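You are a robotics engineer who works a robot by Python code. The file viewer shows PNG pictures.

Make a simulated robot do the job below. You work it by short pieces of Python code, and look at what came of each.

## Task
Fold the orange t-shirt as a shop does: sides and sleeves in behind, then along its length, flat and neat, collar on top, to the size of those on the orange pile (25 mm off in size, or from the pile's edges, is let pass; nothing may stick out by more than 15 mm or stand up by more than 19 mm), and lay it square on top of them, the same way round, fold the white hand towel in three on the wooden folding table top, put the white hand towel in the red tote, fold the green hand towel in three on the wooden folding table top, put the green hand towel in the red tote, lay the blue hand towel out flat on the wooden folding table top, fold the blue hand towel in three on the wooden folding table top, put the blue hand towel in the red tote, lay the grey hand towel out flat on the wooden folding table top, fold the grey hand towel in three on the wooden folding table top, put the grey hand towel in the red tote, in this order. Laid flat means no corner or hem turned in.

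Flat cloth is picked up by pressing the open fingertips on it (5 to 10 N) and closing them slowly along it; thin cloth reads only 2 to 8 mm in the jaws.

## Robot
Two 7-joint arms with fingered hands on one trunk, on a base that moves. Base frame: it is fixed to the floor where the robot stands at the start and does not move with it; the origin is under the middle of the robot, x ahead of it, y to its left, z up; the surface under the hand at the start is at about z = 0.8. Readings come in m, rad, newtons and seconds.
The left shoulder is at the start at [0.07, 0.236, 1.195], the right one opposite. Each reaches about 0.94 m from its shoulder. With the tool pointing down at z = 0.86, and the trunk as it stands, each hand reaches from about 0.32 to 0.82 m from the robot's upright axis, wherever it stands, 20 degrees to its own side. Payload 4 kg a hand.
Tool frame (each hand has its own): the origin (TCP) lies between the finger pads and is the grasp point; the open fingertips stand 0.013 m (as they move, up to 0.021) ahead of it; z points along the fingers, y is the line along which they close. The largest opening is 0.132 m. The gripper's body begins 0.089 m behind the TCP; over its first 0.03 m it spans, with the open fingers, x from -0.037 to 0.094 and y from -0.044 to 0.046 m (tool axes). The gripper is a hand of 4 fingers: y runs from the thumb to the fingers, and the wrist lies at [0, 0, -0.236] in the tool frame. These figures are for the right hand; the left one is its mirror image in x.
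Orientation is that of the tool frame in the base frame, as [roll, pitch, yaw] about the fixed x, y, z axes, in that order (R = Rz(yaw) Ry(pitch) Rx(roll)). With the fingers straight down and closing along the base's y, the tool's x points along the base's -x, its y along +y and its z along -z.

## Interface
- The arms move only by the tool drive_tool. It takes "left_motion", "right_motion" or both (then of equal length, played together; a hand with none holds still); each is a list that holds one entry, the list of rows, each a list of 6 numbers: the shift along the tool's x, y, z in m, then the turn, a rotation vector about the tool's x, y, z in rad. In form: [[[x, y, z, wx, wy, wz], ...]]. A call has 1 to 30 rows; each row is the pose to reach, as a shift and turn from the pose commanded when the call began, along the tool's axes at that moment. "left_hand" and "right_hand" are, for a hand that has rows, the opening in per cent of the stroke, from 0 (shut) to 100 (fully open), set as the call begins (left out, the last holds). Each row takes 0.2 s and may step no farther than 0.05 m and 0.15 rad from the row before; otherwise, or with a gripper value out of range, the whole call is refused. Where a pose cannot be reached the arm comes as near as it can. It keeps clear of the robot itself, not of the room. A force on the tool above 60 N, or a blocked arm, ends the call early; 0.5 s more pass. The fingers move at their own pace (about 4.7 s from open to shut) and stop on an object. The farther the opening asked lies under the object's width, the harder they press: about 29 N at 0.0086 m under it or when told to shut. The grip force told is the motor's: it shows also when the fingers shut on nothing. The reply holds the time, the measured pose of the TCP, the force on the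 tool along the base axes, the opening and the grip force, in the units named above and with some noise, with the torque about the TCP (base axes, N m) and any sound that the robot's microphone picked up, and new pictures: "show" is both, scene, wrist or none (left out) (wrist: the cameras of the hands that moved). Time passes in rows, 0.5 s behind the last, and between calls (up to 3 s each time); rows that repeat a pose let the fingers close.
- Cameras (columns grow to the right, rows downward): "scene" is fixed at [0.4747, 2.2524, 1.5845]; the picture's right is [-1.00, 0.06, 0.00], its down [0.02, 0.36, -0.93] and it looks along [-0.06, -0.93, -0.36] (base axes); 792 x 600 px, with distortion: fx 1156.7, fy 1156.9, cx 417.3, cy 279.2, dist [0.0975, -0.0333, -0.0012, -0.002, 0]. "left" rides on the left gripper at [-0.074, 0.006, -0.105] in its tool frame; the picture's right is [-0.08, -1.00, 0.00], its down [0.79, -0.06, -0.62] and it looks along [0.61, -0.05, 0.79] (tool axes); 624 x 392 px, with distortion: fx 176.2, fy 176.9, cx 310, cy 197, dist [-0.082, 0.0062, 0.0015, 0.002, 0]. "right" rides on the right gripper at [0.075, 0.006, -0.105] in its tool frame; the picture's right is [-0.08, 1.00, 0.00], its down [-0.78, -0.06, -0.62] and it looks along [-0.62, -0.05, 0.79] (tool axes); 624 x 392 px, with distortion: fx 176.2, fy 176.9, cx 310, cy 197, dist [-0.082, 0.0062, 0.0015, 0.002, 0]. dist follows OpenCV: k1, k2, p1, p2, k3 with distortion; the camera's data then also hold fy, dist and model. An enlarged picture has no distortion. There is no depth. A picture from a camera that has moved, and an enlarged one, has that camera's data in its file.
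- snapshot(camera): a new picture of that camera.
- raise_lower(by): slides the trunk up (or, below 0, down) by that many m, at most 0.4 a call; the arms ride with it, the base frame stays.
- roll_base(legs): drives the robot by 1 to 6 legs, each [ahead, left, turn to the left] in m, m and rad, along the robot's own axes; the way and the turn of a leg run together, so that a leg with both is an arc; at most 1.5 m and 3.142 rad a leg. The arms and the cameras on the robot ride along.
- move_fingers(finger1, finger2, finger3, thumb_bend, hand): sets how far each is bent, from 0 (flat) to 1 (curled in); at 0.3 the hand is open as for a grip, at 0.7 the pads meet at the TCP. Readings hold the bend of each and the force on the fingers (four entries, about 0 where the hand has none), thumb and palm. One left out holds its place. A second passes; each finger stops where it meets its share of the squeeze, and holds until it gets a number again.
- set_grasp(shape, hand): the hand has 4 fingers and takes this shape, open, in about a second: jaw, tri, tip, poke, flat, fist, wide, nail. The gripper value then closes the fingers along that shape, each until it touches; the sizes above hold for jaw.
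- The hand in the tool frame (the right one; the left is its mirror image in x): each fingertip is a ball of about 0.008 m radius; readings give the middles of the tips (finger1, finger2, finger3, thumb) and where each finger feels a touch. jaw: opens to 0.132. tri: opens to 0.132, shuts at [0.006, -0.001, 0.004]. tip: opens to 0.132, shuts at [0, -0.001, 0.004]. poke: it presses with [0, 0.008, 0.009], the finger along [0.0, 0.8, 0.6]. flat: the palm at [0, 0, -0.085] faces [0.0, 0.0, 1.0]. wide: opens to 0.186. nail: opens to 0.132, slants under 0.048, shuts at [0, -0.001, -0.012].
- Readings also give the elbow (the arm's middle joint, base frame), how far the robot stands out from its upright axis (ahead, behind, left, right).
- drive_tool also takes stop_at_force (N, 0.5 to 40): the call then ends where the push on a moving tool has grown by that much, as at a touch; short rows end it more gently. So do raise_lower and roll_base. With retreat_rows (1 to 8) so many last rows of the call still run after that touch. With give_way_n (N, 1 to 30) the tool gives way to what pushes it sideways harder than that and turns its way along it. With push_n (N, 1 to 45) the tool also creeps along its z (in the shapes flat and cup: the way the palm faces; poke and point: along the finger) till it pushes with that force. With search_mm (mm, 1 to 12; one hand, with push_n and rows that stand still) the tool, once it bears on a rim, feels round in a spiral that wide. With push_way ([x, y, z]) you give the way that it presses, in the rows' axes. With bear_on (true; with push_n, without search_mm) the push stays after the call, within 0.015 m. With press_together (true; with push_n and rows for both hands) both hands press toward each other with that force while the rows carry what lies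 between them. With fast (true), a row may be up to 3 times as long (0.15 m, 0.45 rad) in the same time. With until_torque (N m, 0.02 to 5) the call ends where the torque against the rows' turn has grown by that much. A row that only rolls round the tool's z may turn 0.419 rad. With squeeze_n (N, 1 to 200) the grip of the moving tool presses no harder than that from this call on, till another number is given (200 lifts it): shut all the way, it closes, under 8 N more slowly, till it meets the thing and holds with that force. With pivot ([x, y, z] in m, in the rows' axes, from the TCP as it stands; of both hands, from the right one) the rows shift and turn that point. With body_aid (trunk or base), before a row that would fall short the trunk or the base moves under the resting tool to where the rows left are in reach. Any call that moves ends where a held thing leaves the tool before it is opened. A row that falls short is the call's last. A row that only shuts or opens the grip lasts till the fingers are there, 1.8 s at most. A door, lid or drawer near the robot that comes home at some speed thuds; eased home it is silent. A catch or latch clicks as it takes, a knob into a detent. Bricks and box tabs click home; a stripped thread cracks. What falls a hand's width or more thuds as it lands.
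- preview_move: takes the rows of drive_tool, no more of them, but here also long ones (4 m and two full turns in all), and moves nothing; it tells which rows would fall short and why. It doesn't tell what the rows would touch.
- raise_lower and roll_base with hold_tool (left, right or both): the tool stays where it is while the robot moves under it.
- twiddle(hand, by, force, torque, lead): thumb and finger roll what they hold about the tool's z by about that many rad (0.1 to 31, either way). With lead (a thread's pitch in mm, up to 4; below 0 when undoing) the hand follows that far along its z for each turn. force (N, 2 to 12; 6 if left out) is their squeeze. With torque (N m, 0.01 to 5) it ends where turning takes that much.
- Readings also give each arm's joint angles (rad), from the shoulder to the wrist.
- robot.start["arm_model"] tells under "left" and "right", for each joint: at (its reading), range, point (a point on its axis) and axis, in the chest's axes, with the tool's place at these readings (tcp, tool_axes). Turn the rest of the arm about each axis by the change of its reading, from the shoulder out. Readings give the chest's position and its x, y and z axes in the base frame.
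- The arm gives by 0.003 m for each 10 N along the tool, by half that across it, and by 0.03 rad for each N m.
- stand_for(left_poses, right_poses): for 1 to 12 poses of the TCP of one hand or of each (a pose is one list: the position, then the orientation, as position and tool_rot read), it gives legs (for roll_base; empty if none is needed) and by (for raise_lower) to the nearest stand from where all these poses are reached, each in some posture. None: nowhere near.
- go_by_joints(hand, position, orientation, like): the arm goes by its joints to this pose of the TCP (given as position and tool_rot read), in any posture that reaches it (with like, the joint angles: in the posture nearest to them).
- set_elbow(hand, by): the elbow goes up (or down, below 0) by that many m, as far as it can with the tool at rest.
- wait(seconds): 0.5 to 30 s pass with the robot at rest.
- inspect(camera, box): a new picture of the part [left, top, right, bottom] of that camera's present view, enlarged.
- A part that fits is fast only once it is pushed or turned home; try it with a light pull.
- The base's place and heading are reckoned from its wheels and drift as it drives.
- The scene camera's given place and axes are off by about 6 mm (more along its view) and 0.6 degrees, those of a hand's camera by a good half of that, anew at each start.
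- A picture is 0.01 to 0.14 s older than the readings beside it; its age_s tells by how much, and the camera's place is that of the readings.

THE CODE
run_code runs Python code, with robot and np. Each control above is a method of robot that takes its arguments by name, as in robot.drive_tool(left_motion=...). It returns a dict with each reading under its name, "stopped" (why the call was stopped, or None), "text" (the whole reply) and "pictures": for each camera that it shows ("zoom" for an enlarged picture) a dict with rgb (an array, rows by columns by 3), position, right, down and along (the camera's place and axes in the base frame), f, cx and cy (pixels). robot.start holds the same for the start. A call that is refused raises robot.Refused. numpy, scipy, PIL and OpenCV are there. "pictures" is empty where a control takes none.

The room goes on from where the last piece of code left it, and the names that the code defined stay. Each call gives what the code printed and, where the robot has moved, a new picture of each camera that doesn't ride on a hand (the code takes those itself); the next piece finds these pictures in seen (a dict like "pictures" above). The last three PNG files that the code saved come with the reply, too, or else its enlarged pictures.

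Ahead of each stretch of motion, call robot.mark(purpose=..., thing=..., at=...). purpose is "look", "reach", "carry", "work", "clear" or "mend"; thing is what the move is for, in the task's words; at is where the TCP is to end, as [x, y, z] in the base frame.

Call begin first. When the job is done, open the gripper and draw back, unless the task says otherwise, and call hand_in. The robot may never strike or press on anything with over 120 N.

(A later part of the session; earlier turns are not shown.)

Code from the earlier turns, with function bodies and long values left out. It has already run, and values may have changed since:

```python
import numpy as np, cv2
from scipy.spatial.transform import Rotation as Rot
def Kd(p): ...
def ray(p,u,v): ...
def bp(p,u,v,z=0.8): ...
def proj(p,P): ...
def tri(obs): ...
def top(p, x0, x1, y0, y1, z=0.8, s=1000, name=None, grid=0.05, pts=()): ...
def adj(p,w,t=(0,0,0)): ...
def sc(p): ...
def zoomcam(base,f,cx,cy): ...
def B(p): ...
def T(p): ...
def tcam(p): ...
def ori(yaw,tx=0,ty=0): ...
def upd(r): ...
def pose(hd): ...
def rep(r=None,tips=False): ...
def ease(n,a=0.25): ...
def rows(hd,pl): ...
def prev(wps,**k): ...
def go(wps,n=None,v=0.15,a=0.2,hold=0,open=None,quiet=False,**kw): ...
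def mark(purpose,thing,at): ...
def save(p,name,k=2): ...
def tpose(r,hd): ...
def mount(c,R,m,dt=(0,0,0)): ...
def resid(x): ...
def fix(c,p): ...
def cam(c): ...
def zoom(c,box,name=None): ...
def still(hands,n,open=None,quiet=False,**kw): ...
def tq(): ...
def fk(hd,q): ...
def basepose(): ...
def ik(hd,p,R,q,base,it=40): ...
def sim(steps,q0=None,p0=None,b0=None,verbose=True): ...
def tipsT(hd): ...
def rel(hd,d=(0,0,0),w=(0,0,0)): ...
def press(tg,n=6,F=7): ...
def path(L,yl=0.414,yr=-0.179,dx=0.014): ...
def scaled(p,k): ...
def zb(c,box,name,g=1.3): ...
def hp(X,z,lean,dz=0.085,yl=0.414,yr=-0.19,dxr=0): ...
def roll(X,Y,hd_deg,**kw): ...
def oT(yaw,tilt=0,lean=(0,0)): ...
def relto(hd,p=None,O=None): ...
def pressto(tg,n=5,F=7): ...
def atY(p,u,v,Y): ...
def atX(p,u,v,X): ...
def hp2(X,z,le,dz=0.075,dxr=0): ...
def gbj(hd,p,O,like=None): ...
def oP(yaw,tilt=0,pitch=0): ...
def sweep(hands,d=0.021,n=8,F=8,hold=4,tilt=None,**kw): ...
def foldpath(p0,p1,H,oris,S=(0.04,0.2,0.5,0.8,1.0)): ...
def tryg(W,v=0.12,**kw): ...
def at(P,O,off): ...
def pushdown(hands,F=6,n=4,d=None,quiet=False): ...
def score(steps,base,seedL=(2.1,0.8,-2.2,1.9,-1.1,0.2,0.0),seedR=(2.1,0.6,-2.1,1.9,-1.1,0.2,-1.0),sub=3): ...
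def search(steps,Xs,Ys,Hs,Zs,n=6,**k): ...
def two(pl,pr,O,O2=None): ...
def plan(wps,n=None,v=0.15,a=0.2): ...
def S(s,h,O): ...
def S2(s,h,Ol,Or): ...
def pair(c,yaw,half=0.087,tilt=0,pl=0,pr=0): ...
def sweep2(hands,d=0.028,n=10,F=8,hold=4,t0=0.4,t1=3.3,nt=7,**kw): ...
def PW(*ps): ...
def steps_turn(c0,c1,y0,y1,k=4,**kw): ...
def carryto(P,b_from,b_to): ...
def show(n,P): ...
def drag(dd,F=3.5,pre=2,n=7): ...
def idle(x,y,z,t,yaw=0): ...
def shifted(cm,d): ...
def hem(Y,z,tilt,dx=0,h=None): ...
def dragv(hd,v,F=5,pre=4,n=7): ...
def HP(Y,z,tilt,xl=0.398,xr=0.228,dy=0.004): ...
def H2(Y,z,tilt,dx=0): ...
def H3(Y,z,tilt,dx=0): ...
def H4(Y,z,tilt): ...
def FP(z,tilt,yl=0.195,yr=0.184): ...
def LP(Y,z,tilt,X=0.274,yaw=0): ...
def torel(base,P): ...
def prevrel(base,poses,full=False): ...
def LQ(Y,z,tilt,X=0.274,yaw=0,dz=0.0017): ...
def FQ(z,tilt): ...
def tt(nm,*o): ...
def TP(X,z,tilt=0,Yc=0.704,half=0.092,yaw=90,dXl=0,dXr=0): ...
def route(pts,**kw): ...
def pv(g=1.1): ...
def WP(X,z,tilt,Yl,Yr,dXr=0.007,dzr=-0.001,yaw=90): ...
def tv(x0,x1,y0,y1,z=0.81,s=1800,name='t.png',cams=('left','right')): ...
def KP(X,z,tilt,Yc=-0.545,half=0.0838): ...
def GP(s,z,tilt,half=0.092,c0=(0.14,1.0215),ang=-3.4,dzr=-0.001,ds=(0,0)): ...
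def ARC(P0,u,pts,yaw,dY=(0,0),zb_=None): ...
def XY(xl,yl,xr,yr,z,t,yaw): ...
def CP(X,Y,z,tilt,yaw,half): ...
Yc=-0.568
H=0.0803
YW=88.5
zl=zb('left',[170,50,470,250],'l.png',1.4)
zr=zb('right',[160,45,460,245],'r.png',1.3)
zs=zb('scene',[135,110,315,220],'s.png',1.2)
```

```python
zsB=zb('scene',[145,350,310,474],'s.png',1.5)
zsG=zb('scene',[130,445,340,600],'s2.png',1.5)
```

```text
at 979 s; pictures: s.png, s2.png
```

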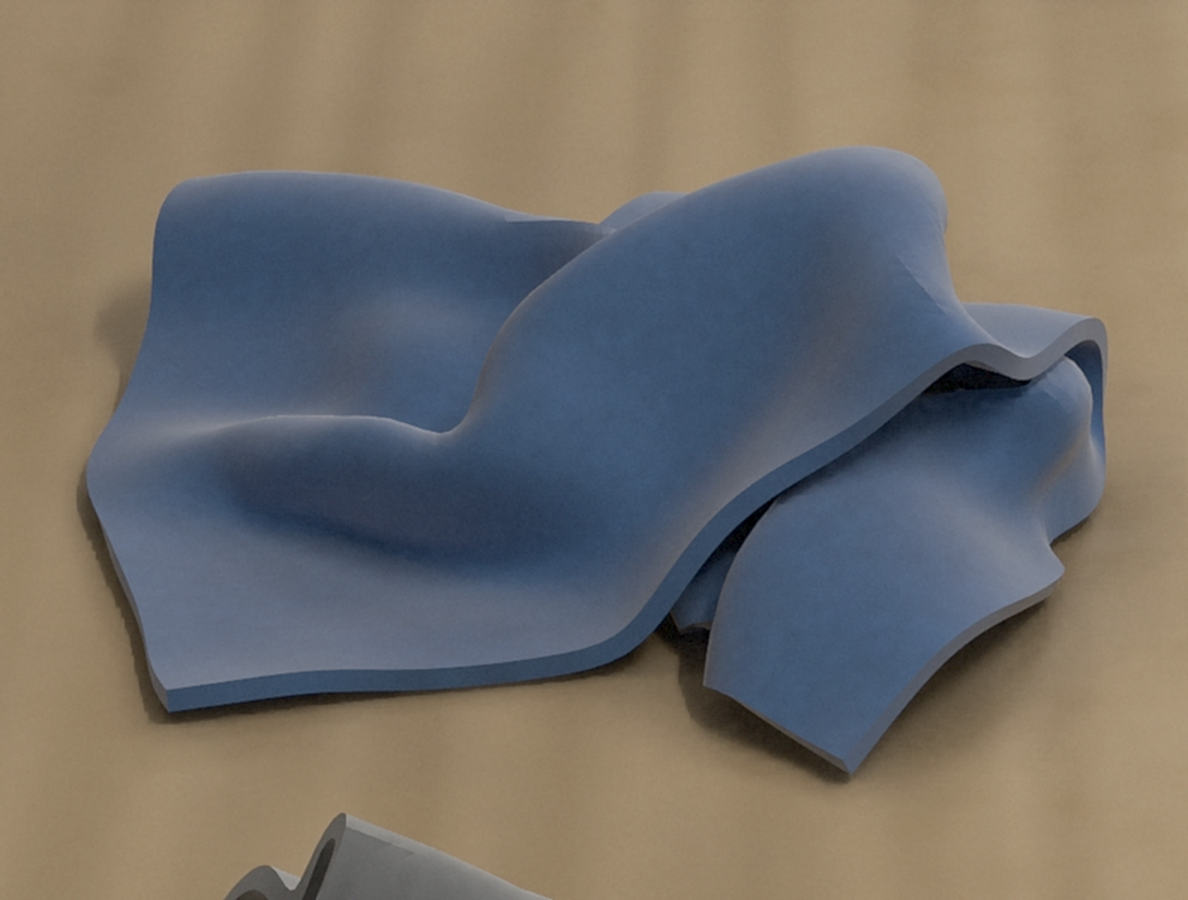

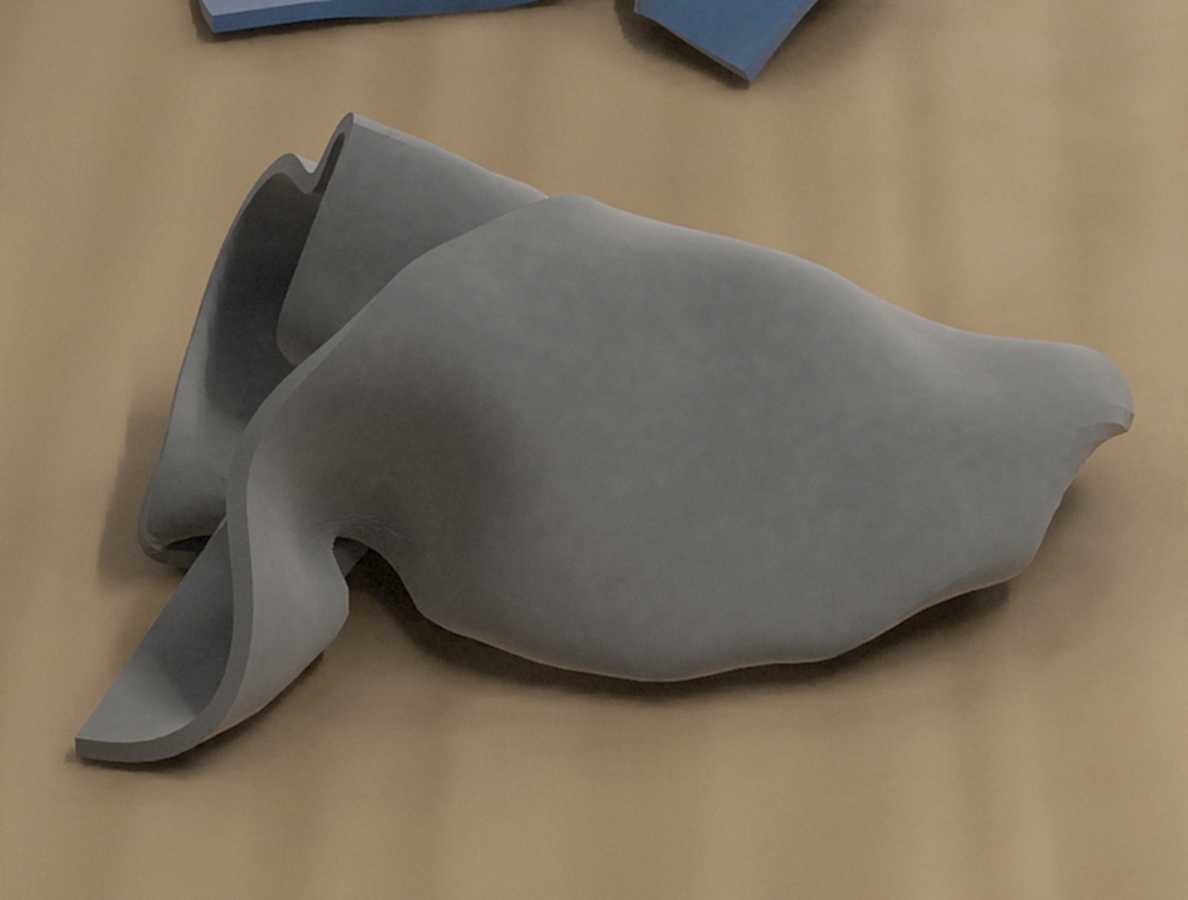

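```python
mark('reach','blue hand towel',(0.7,0.68,0.85))
route([(-0.01,0.60,0)])
zlB=zb('left',[300,80,500,260],'l.png',1.5);zrB=zb('right',[140,90,340,270],'r.png',1.5)
tv(0.52,0.92,0.45,0.85,z=0.82,s=1800);
```

```text
t 985.1 stopped None base [-0.0642, 0.617, 0.085] chest z 1.239
  left [0.6203 0.6998 1.0189] z [ 0. -0. -1.] y [-1. -0. -0.] F [-0.4 -0.2  1.1] w 0.0598 g 0.1 ff [0.1, 0.1, 0.1, 0.0, 0.0, 0.0] q [ 2.02  0.17 -2.09  1.26 -1.28  0.55 -0.5 ] elb [0.39 0.88 1.38]
  right [0.6218 0.5199 1.0189] z [ 0.  0. -1.] y [-1.  0. -0.] F [-0.2  0.9  0.1] w 0.0592 g 0.0 ff [0.1, 0.0, 0.0, 0.0, 0.0, 0.0] q [ 2.03  0.18 -2.11  1.27 -1.27  0.56 -0.52] elb [0.38 0.34 1.38]
base now [-0.007  0.62  -0.38   1.239]
at 985 s; pictures: scene, l.png, r.png, t.png
```

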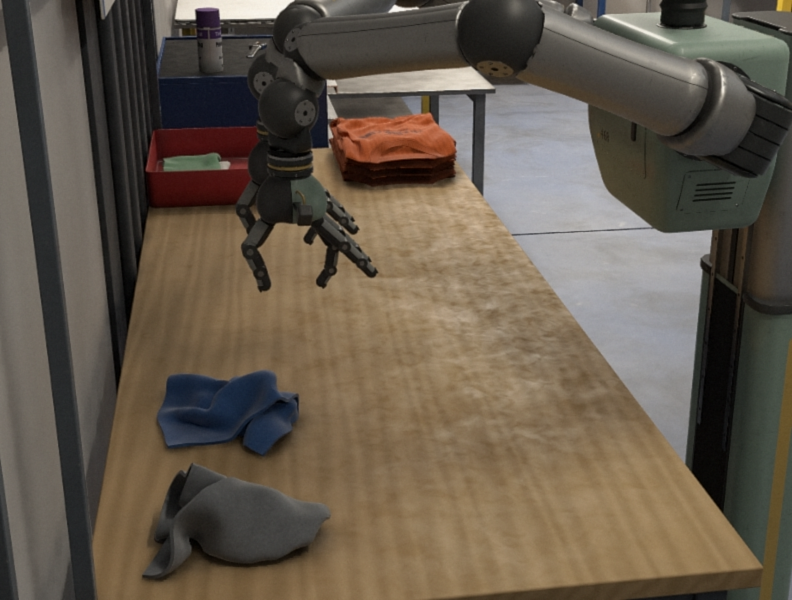

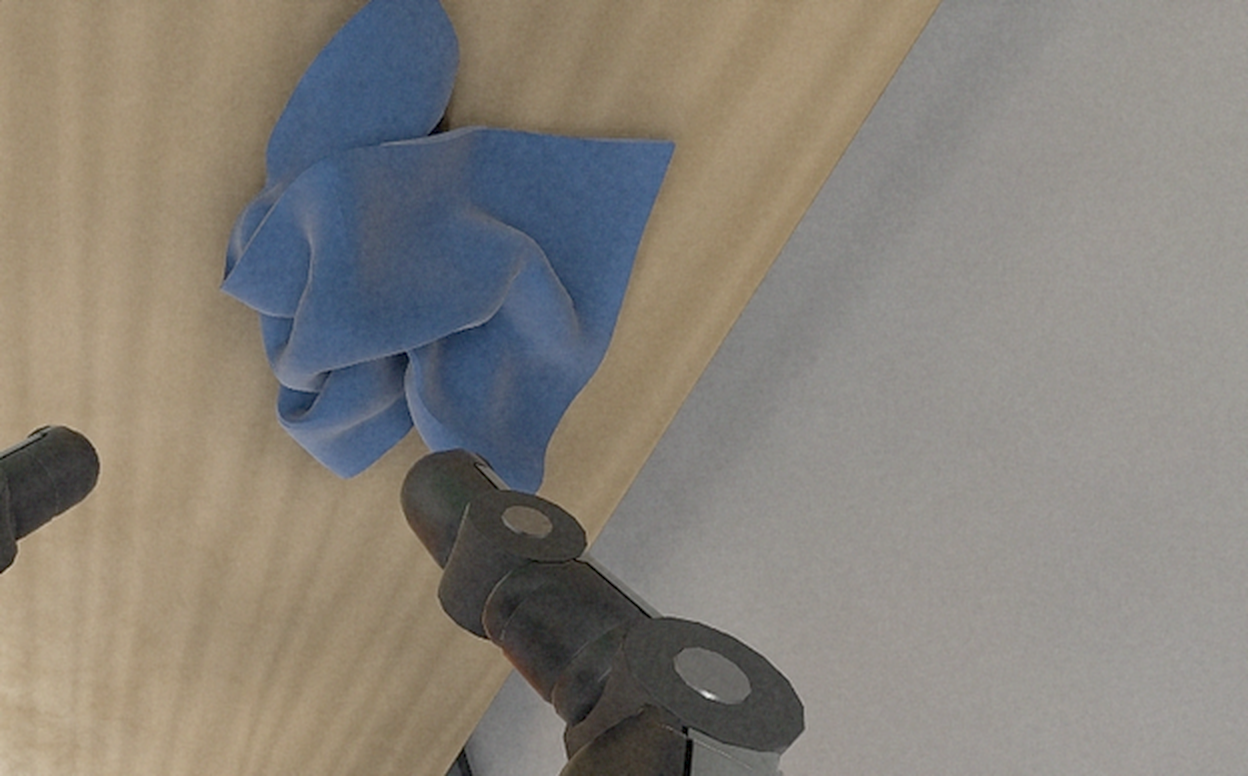

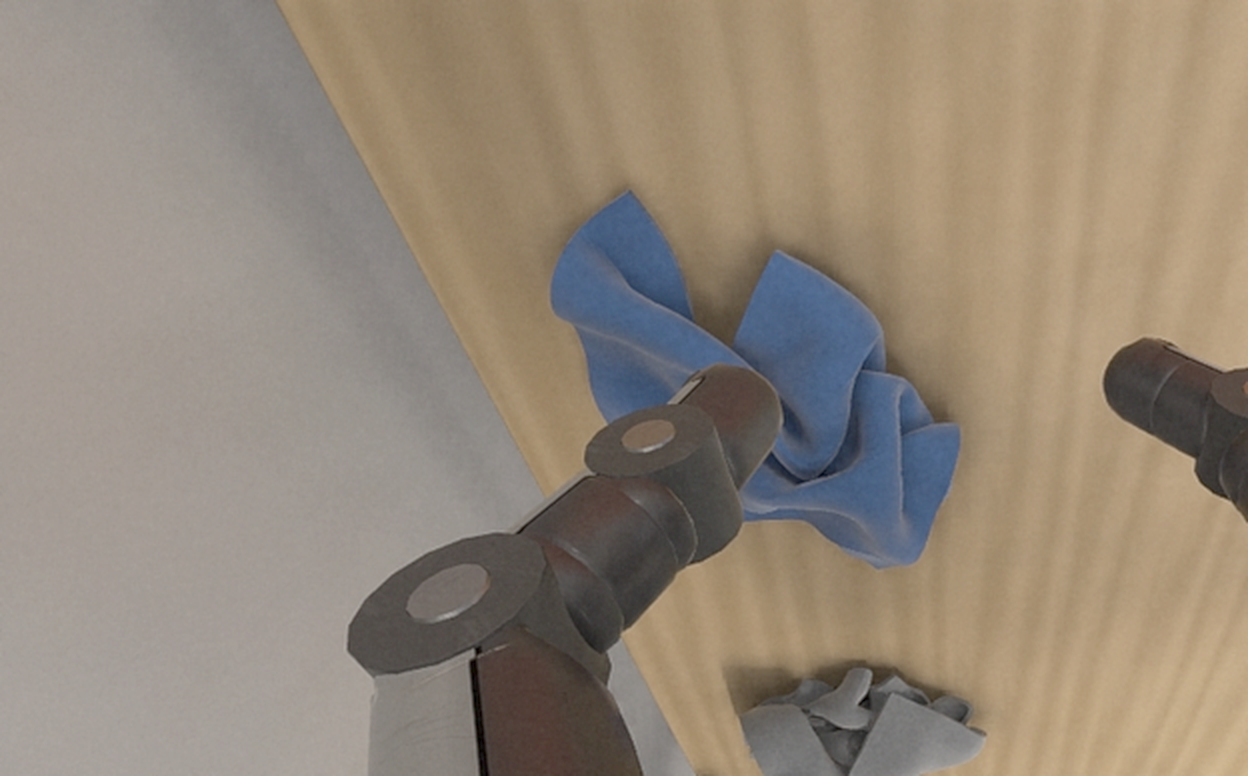

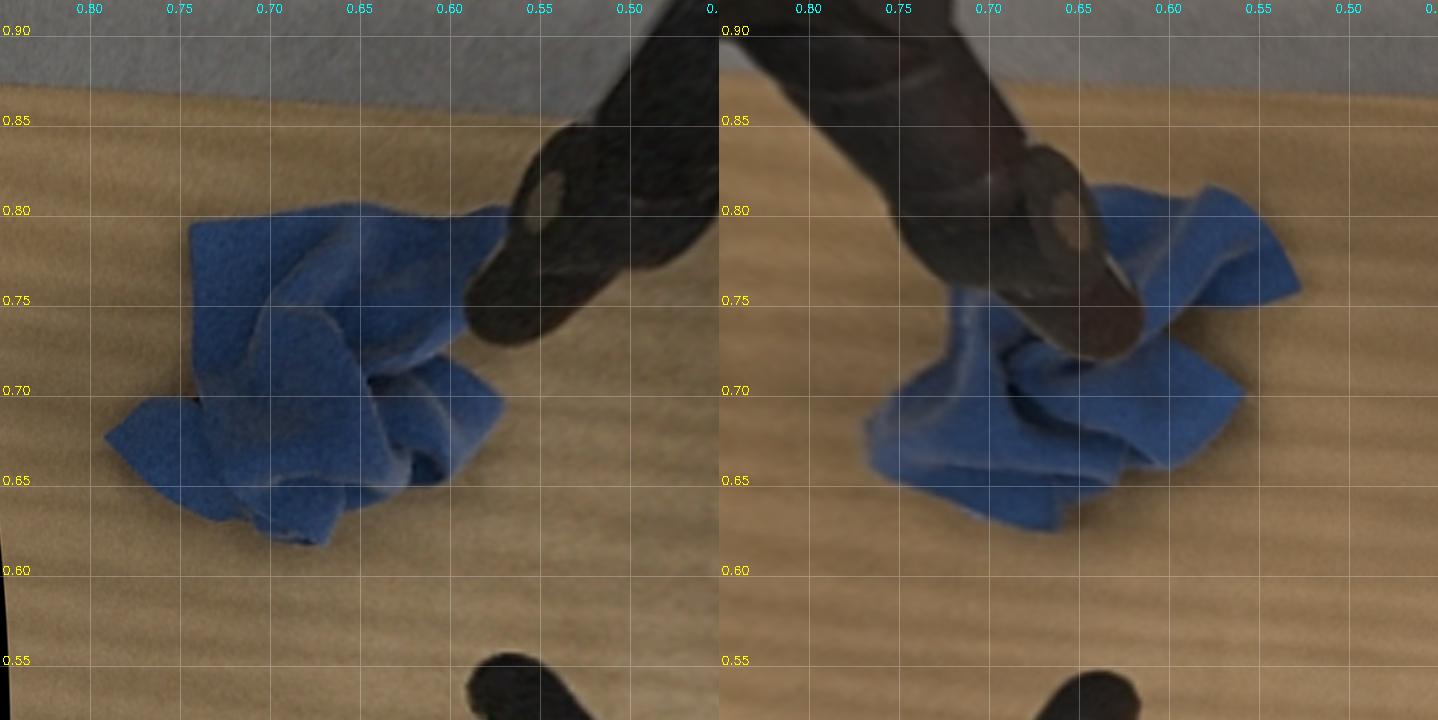

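```python
zl2=zb('left',[325,72,425,162],'l.png',1.7);zl3=zb('left',[335,125,440,200],'l2.png',1.7);zr2=zb('right',[220,125,305,230],'r.png',1.5)
```

```text
at 985 s; pictures: l.png, l2.png, r.png
```

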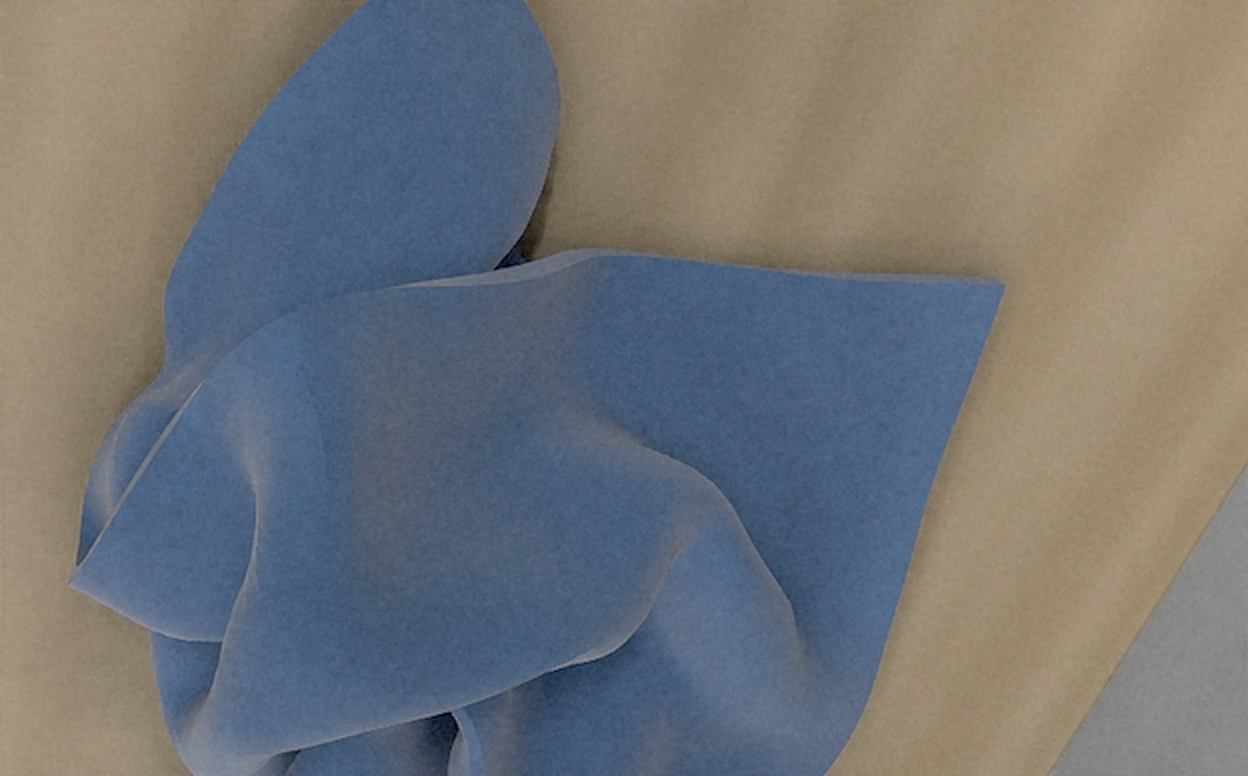

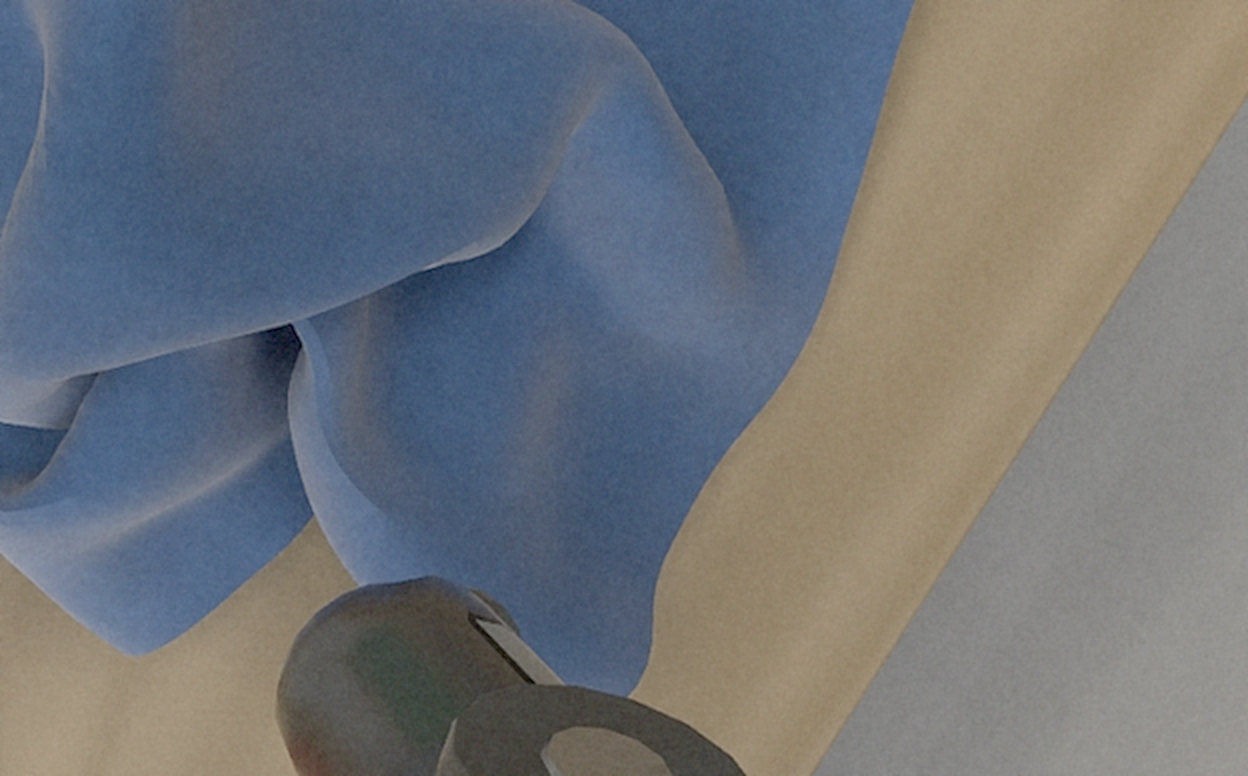

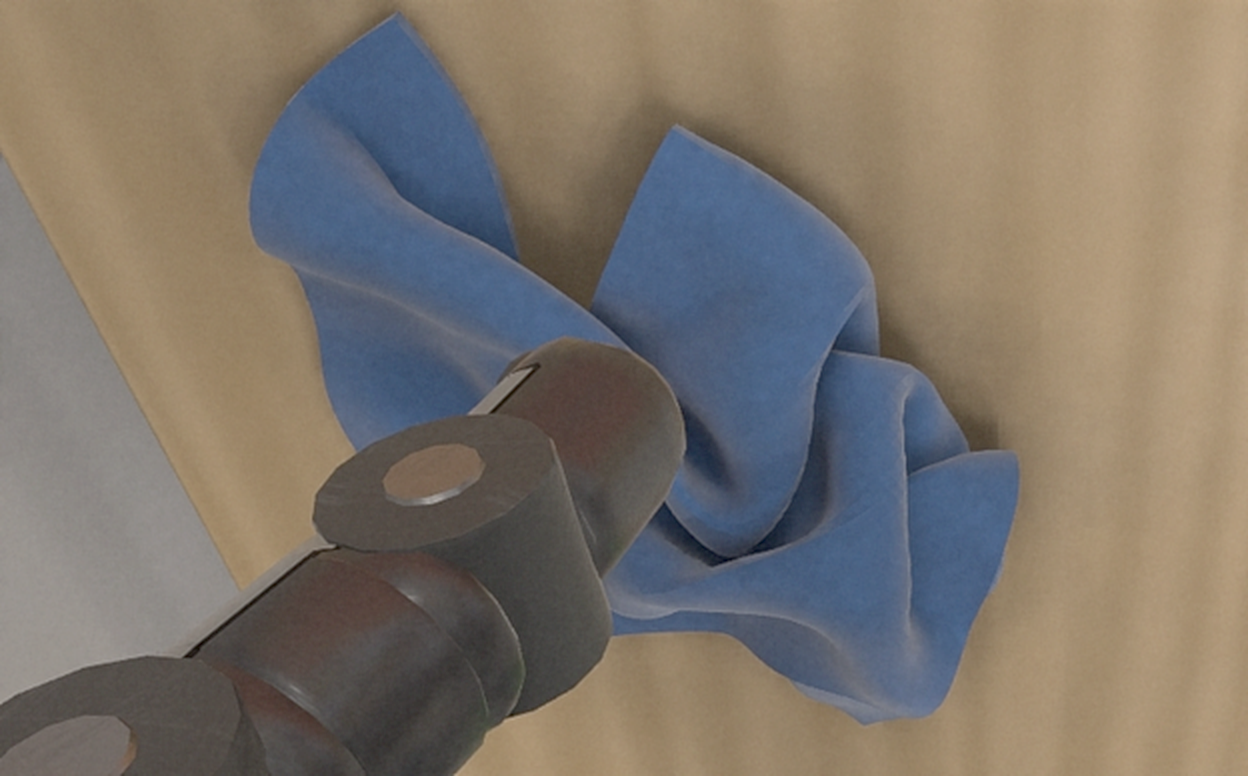

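```python
print('D',[bp(zr2,u,v,0.806).round(3).tolist() for u,v in [(398,14),(440,70),(475,125),(500,195),(518,258)]])
print('D short',[bp(zr2,u,v,0.81).round(3).tolist() for u,v in [(350,48),(300,92)]],'hump',[bp(zr2,u,v,0.835).round(3).tolist() for u,v in [(255,200),(310,110),(400,195),(518,262)]])
print('A',[bp(zl2,u,v,0.806).round(3).tolist() for u,v in [(1004,286),(800,274),(600,254),(950,430),(900,600),(860,715)]],'ridge',[bp(zl2,u,v,0.825).round(3).tolist() for u,v in [(590,420),(710,480),(790,610)]])
print('scene A',bp(zsB,168,690,0.806).round(3),'hump',[atY(zsB,165,195,Y).round(3).tolist() for Y in(0.575,0.59)])
print('wall',bp(zlB,940,2,0.801).round(3),bp(zlB,590,540,0.801).round(3),bp(zrB,277,2,0.801).round(3),bp(zrB,545,495,0.801).round(3))
```

```text
D [[0.765, 0.531, 0.806], [0.76, 0.544, 0.806], [0.756, 0.559, 0.806], [0.755, 0.578, 0.806], [0.756, 0.596, 0.806]]
D short [[0.778, 0.536, 0.81], [0.795, 0.546, 0.81]] hump [[0.802, 0.563, 0.835], [0.78, 0.542, 0.835], [0.767, 0.564, 0.835], [0.744, 0.584, 0.835]]
A [[0.806, 0.742, 0.806], [0.763, 0.741, 0.806], [0.72, 0.741, 0.806], [0.808, 0.714, 0.806], [0.815, 0.677, 0.806], [0.818, 0.648, 0.806]] ridge [[0.721, 0.713, 0.825], [0.75, 0.704, 0.825], [0.779, 0.678, 0.825]]
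scene A [0.779 0.772 0.806] hump [[0.787, 0.575, 0.816], [0.786, 0.59, 0.823]]
wall [0.888 0.797 0.801] [0.868 0.52  0.801] [0.881 0.45  0.801] [0.889 0.708 0.801]
at 985 s; pictures: none, as the robot has not moved
```

```python
def oL(yaw,tilt,lean): return Rot.from_euler('y',np.radians(-lean))*oP(yaw,tilt)
def SP(X,z,lean,Yc,half,tilt=0): return {'left':(np.array([X,Yc+half,z]),oL(0,tilt,lean)),'right':(np.array([X,Yc-half,z]),oL(180,tilt,lean))}
def pr_(nb,seq):
    Ps=[torel(nb,P) for P in seq]
    t=robot.preview_move(**{h+'_motion':[[relto(h,*P[h]) for P in Ps]] for h in Ps[0]})['text']
    print(np.round(nb,3).tolist(),' | '.join(x[:140] for x in t.split('\n') if 'fingertips' not in x))
s1=[{'left':((0.74,0.727,0.92),oL(30,0,12)),'right':((0.72,0.53,0.92),oL(140,0,12))},
    {'left':((0.785,0.727,0.812),oL(0,1,16)),'right':((0.765,0.53,0.815),oL(170,-8,16))},
    {'left':((0.785,0.727,0.812),oL(0,1,16)),'right':((0.758,0.455,0.815),oL(170,-8,16))},
    SP(0.74,1.0,25,0.6,0.10),SP(0.62,1.26,35,0.6,0.10)]
for nb in [(0.04,0.61,0,1.24),(0.02,0.61,0,1.24),(0.04,0.61,0,1.18),(0.04,0.64,0,1.24)]: pr_(nb,s1)
s2=[SP(0.43,1.26,35,0.6,0.10),SP(0.20,1.24,20,0.6,0.10),SP(0.20,1.21,20,0.6,0.10),SP(0.40,1.0,20,0.6,0.10),SP(0.575,0.822,22,0.6,0.10)]
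for nb in [(-0.17,0.6,0,1.24),(-0.20,0.6,0,1.24),(-0.17,0.6,0,1.30)]: pr_(nb,[{'left':((0.5,0.7,1.1),oL(40,0,20)),'right':((0.5,0.5,1.1),oL(140,0,20))}]+s2)
```

```text
[0.04, 0.61, 0.0, 1.24] every row is in reach
[0.02, 0.61, 0.0, 1.24] every row is in reach
[0.04, 0.61, 0.0, 1.18] every row is in reach
[0.04, 0.64, 0.0, 1.24] every row is in reach
[-0.17, 0.6, 0.0, 1.24] every row is in reach
[-0.2, 0.6, 0.0, 1.24] every row is in reach
[-0.17, 0.6, 0.0, 1.3] every row is in reach
at 985 s; pictures: scene
```

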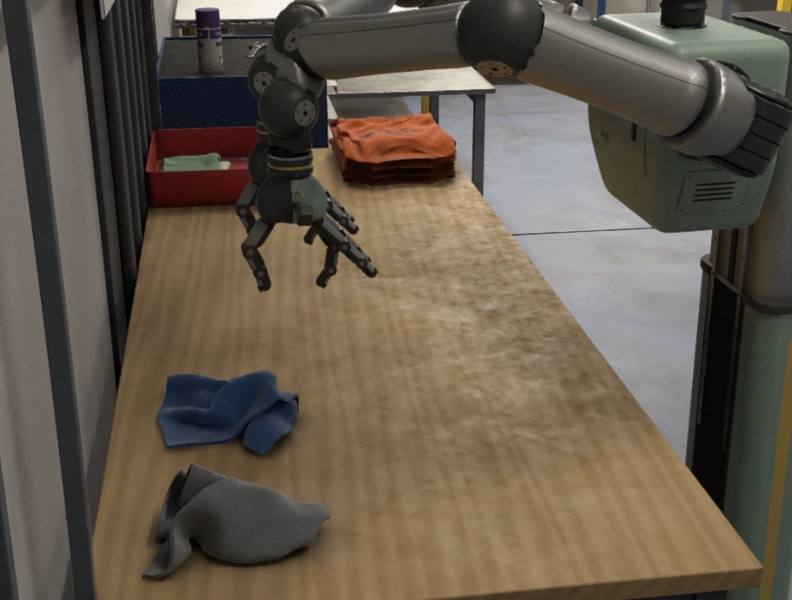

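```python
b=basepose()
for ln in (18,21):
    pr_(b,[{'left':((0.74,0.727,0.92),oL(30,0,12)),'right':((0.72,0.53,0.92),oL(140,0,12))},{'left':((0.786,0.727,0.810),oL(0,3,ln)),'right':((0.767,0.53,0.815),oL(170,-8,ln))},{'left':((0.786,0.705,0.812),oL(0,3,ln)),'right':((0.758,0.455,0.812),oL(170,-8,ln))}])
```

```text
[-0.007, 0.62, -0.38, 1.239] right hand would fall short: row 2 (row 2: joint 3 at its end (1 is at the shoulder); short by 0.011 m and 0.052 rad; another posture of the
[-0.007, 0.62, -0.38, 1.239] every row is in reach
at 985 s; pictures: scene
```

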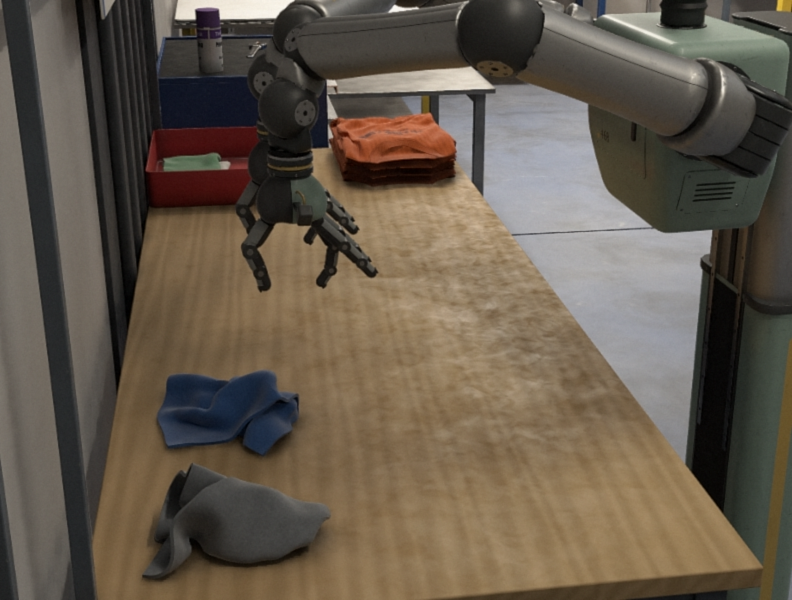

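```python
LN=22;th30=np.array([0,-0.029,0.004]);f30=np.array([0,0.027,0.0055])
OA=oL(0,1.5,LN);OD=oL(172,-7,LN)
PA=at((0.787,0.755,0.813),OA,f30);PD=at((0.770,0.553,0.816),OD,th30)
mark('reach','blue hand towel',PA[0])
tryg({'left':[((0.70,0.72,0.95),oL(40,0,12)),(PA[0]+[-0.012,0,0.05],OA)],'right':[((0.69,0.52,0.95),oL(135,-3,12)),(PD[0]+[-0.012,-0.003,0.05],OD)]},v=0.18,a=0.25,open=30)
zl=zb('left',[215,90,405,250],'l.png',1.5);zr=zb('right',[215,85,405,245],'r.png',1.5)
tv(0.66,0.86,0.47,0.80,z=0.806,s=2200);
```

```text
t 989.1 stopped None base [-0.0642, 0.6171, 0.085] chest z 1.2399
  left [0.7729 0.7277 0.8688] z [ 0.37 -0.03 -0.93] y [ 0.01  1.   -0.03] F [-0.4  0.   1.5] w 0.0398 g 0.0 ff [0.1, 0.0, 0.0, 0.0, 0.0, 0.0] q [ 1.68  0.12 -2.23  0.92 -0.83  0.17 -2.17] elb [0.42 0.87 1.26]
  right [0.7511 0.5219 0.8711] z [ 0.36 -0.12 -0.93] y [-0.17 -0.98  0.06] F [-0.3  0.4 -0.1] w 0.0383 g 0.0 ff [0.1, 0.0, 0.0, 0.0, 0.1, 0.0] q [ 1.7  -0.02 -2.26  0.9  -0.97  0.14 -1.95] elb [0.41 0.41 1.26]
at 989 s; pictures: scene, l.png, r.png, t.png
```

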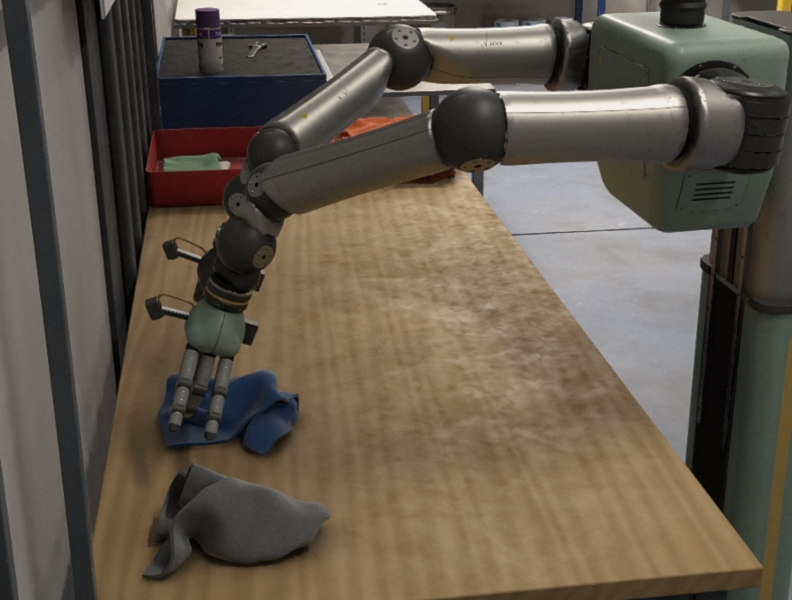

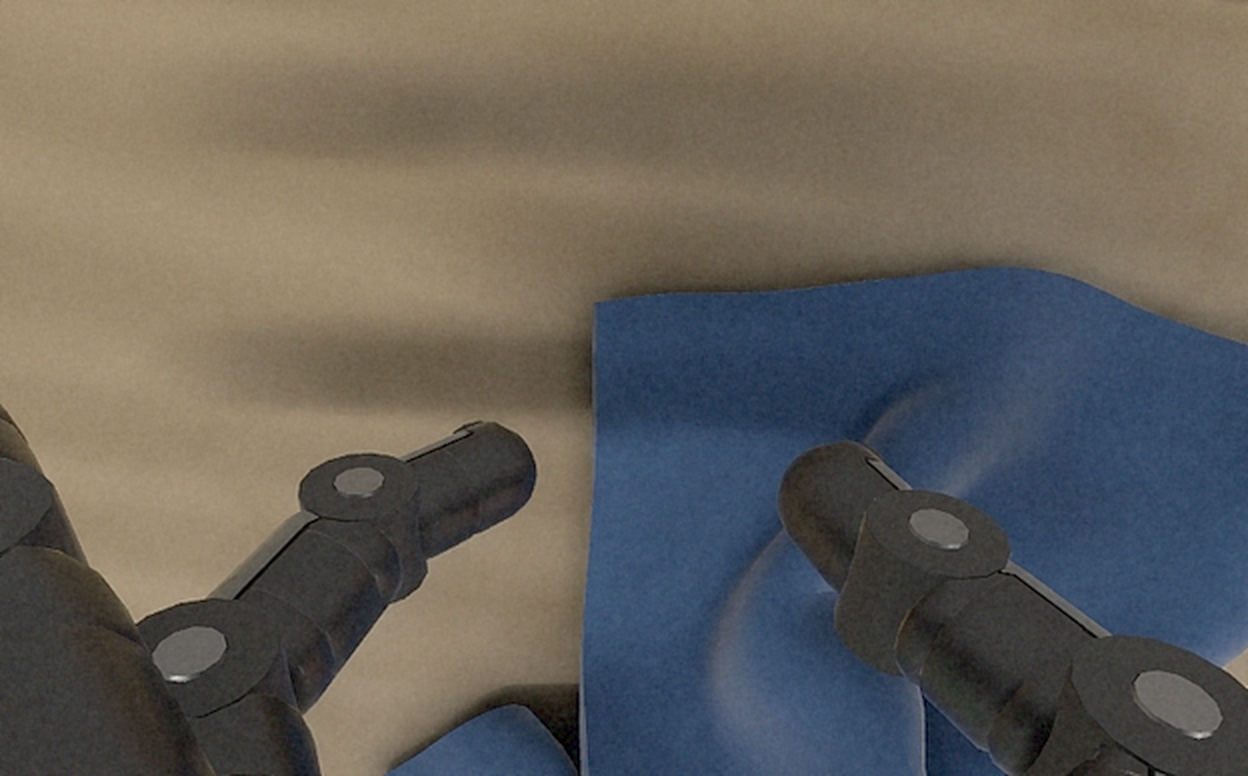

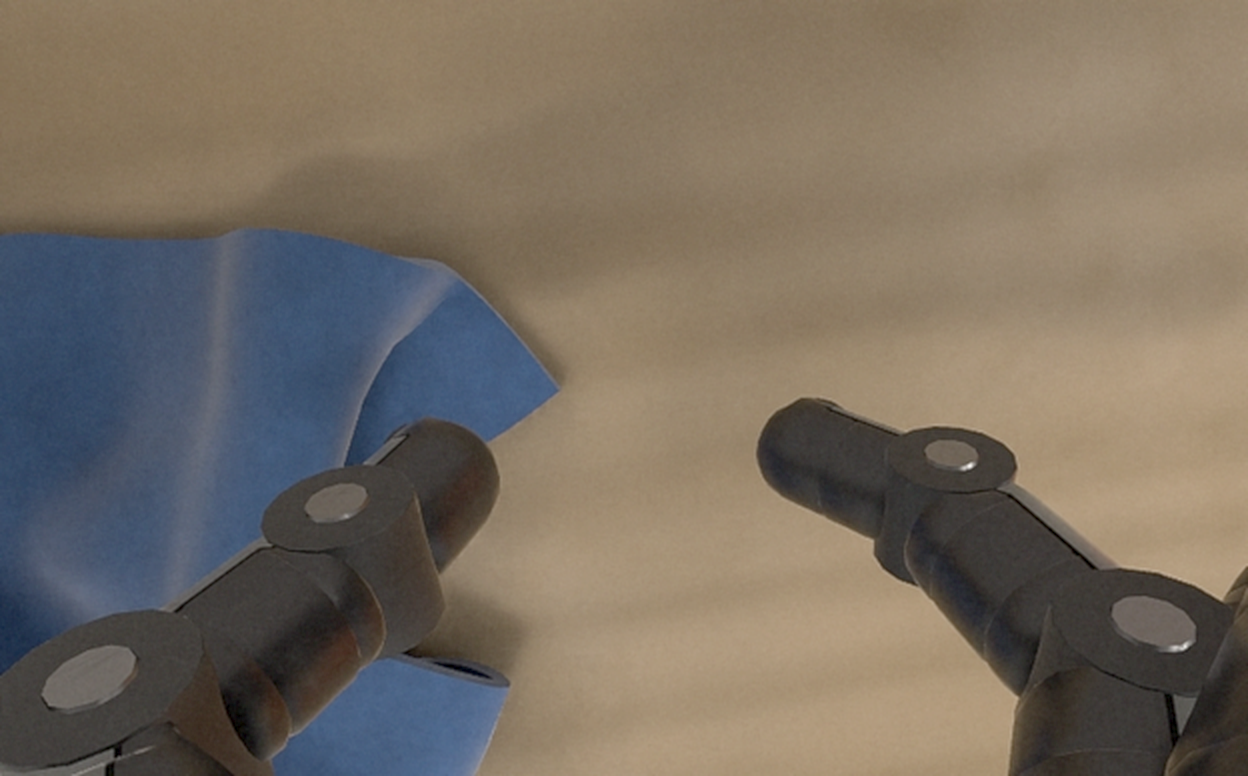

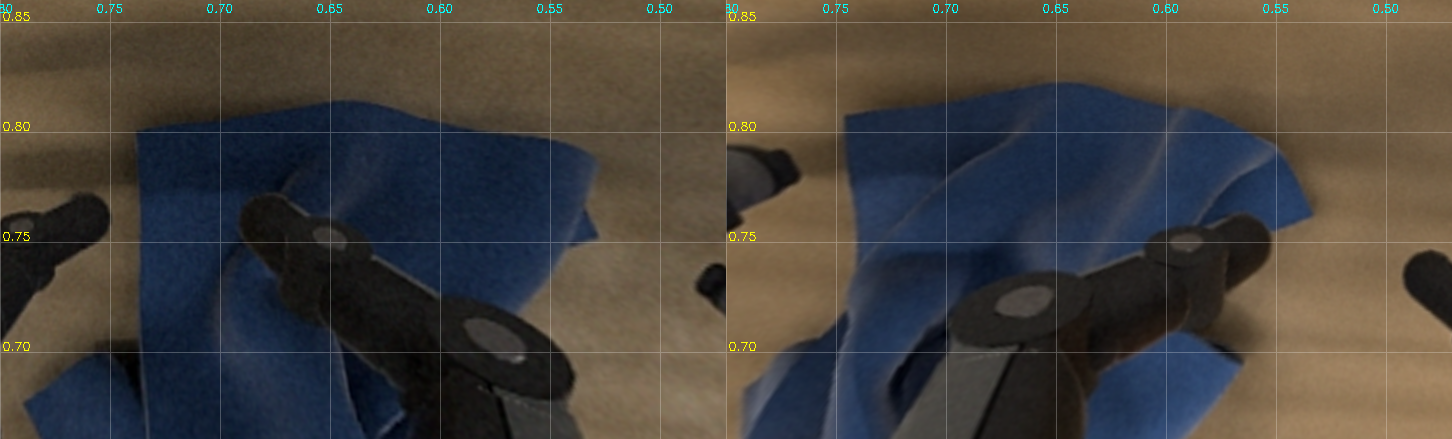

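```python
PA=at((0.781,0.751,0.815),OA,f30);PD=at((0.768,0.551,0.819),OD,th30)
tryg({'left':[(PA[0]+[-0.004,0,0.015],OA),PA],'right':[(PD[0]+[-0.004,-0.008,0.015],OD),PD]},v=0.08,quiet=True)
pressto({'left':(None,OA),'right':(None,OD)},4,6);print(tipsT('left').round(3),tipsT('right').round(3))
zl,zr=pv(1.5)
```

```text
t 991.7 stopped None base [-0.0642, 0.6171, 0.085] chest z 1.2392
  left [0.7803 0.7235 0.8172] z [ 0.38 -0.03 -0.93] y [ 0.01  1.   -0.02] F [-0.3  0.1  1.7] w 0.0398 g 0.0 ff [0.0, 0.0, 0.0, 0.0, 0.0, 0.1] q [ 1.55  0.05 -2.22  0.74 -0.79  0.16 -2.25] elb [0.42 0.84 1.21]
  right [0.7648 0.5233 0.8202] z [ 0.35 -0.11 -0.93] y [-0.17 -0.98  0.06] F [-0.9  0.5  3.9] w 0.0385 g 0.0 ff [0.0, 0.1, 0.0, 0.0, 0.0, 0.0] q [ 1.53 -0.09 -2.25  0.62 -0.95  0.15 -2.09] elb [0.41 0.44 1.21]
   left tool torque [ 0.03  0.04 -0.05] tool F [-0.4  0.1 -1.7]
   right tool torque [0.13 0.   0.03] tool F [ 0.6 -0.1 -4. ]
[[0.799 0.824 0.832]
 [0.782 0.751 0.812]
 [0.756 0.827 0.818]
 [0.781 0.694 0.815]] [[0.764 0.422 0.845]
 [0.762 0.496 0.817]
 [0.723 0.43  0.826]
 [0.771 0.552 0.815]]
at 992 s; pictures: scene, lr.png
```

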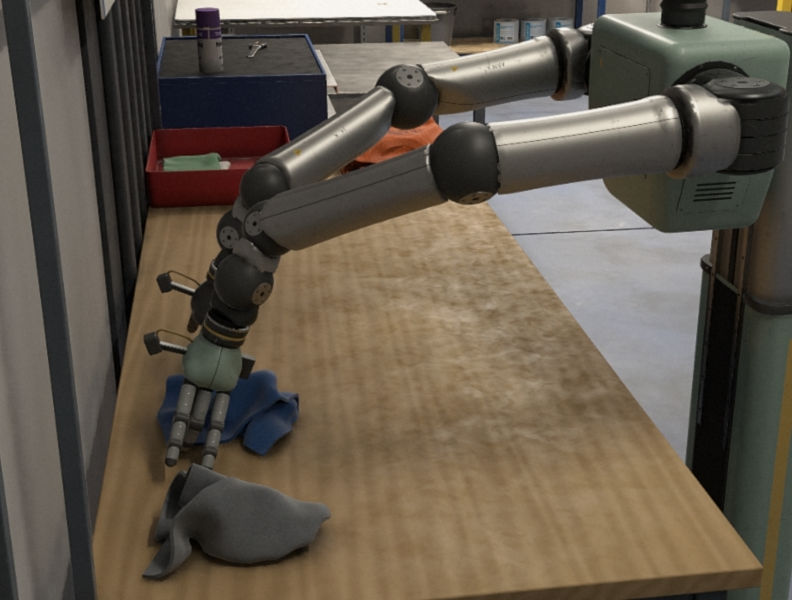

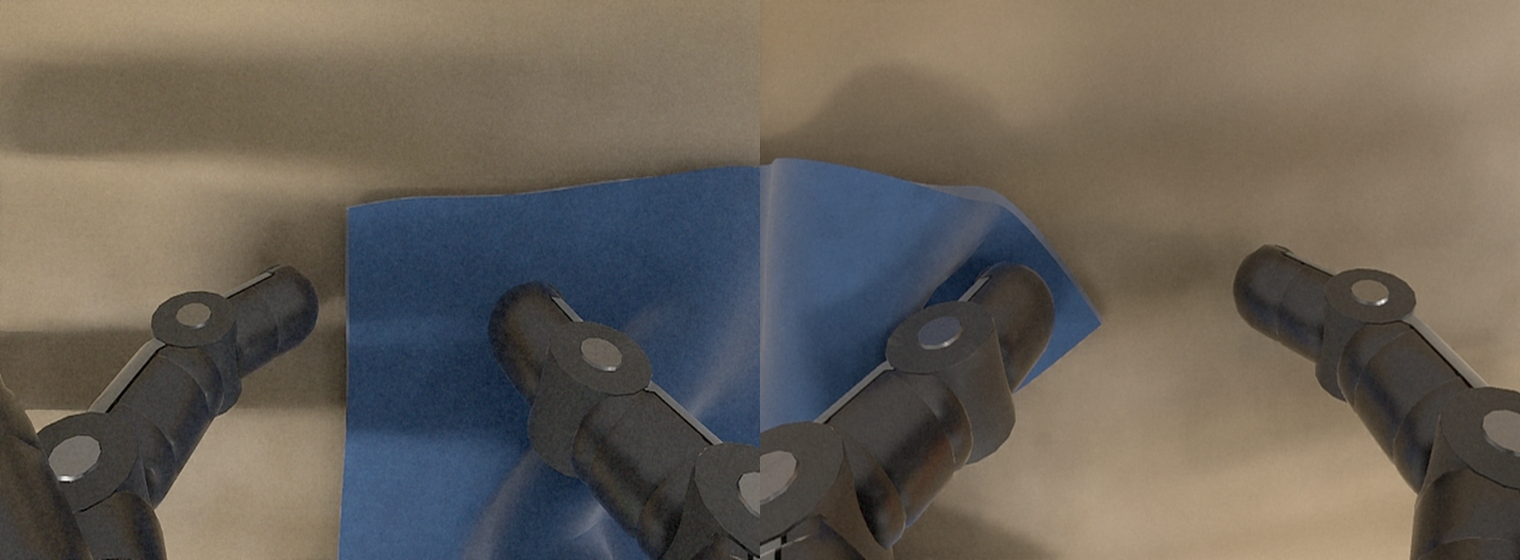

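```python
mark('work','blue hand towel',(0.769,0.465,0.82))
drag({'left':(0,0,0),'right':(0.004,-0.058,0)},F=6,pre=1,n=6);tq()
zl,zr=pv(1.5);tv(0.66,0.86,0.42,0.80,z=0.806,s=1900);
```

```text
t 993.6 stopped None base [-0.0642, 0.6171, 0.085] chest z 1.2391
  left [0.7813 0.7237 0.8162] z [ 0.38 -0.02 -0.93] y [ 0.01  1.   -0.02] F [-2.   0.5  6.7] w 0.0381 g 0.0 ff [0.0, 4.2, 0.1, 0.0, 0.0, 0.1] q [ 1.54  0.04 -2.22  0.72 -0.79  0.17 -2.25] elb [0.42 0.84 1.21]
  right [0.7677 0.4649 0.8205] z [ 0.35 -0.11 -0.93] y [-0.17 -0.98  0.05] F [0.5 1.2 2.8] w 0.0387 g 0.0 ff [0.1, 0.1, 0.0, 0.0, 0.1, 0.0] q [ 1.56  0.05 -2.24  0.75 -0.91  0.12 -2.12] elb [0.41 0.39 1.22]
   left tool torque [ 0.02  0.03 -0.05] tool F [-0.7  0.3 -7. ]
   right tool torque [ 0.13 -0.    0.07] tool F [ 1.3 -1.1 -2.6]
at 994 s; pictures: scene, lr.png, t.png
```

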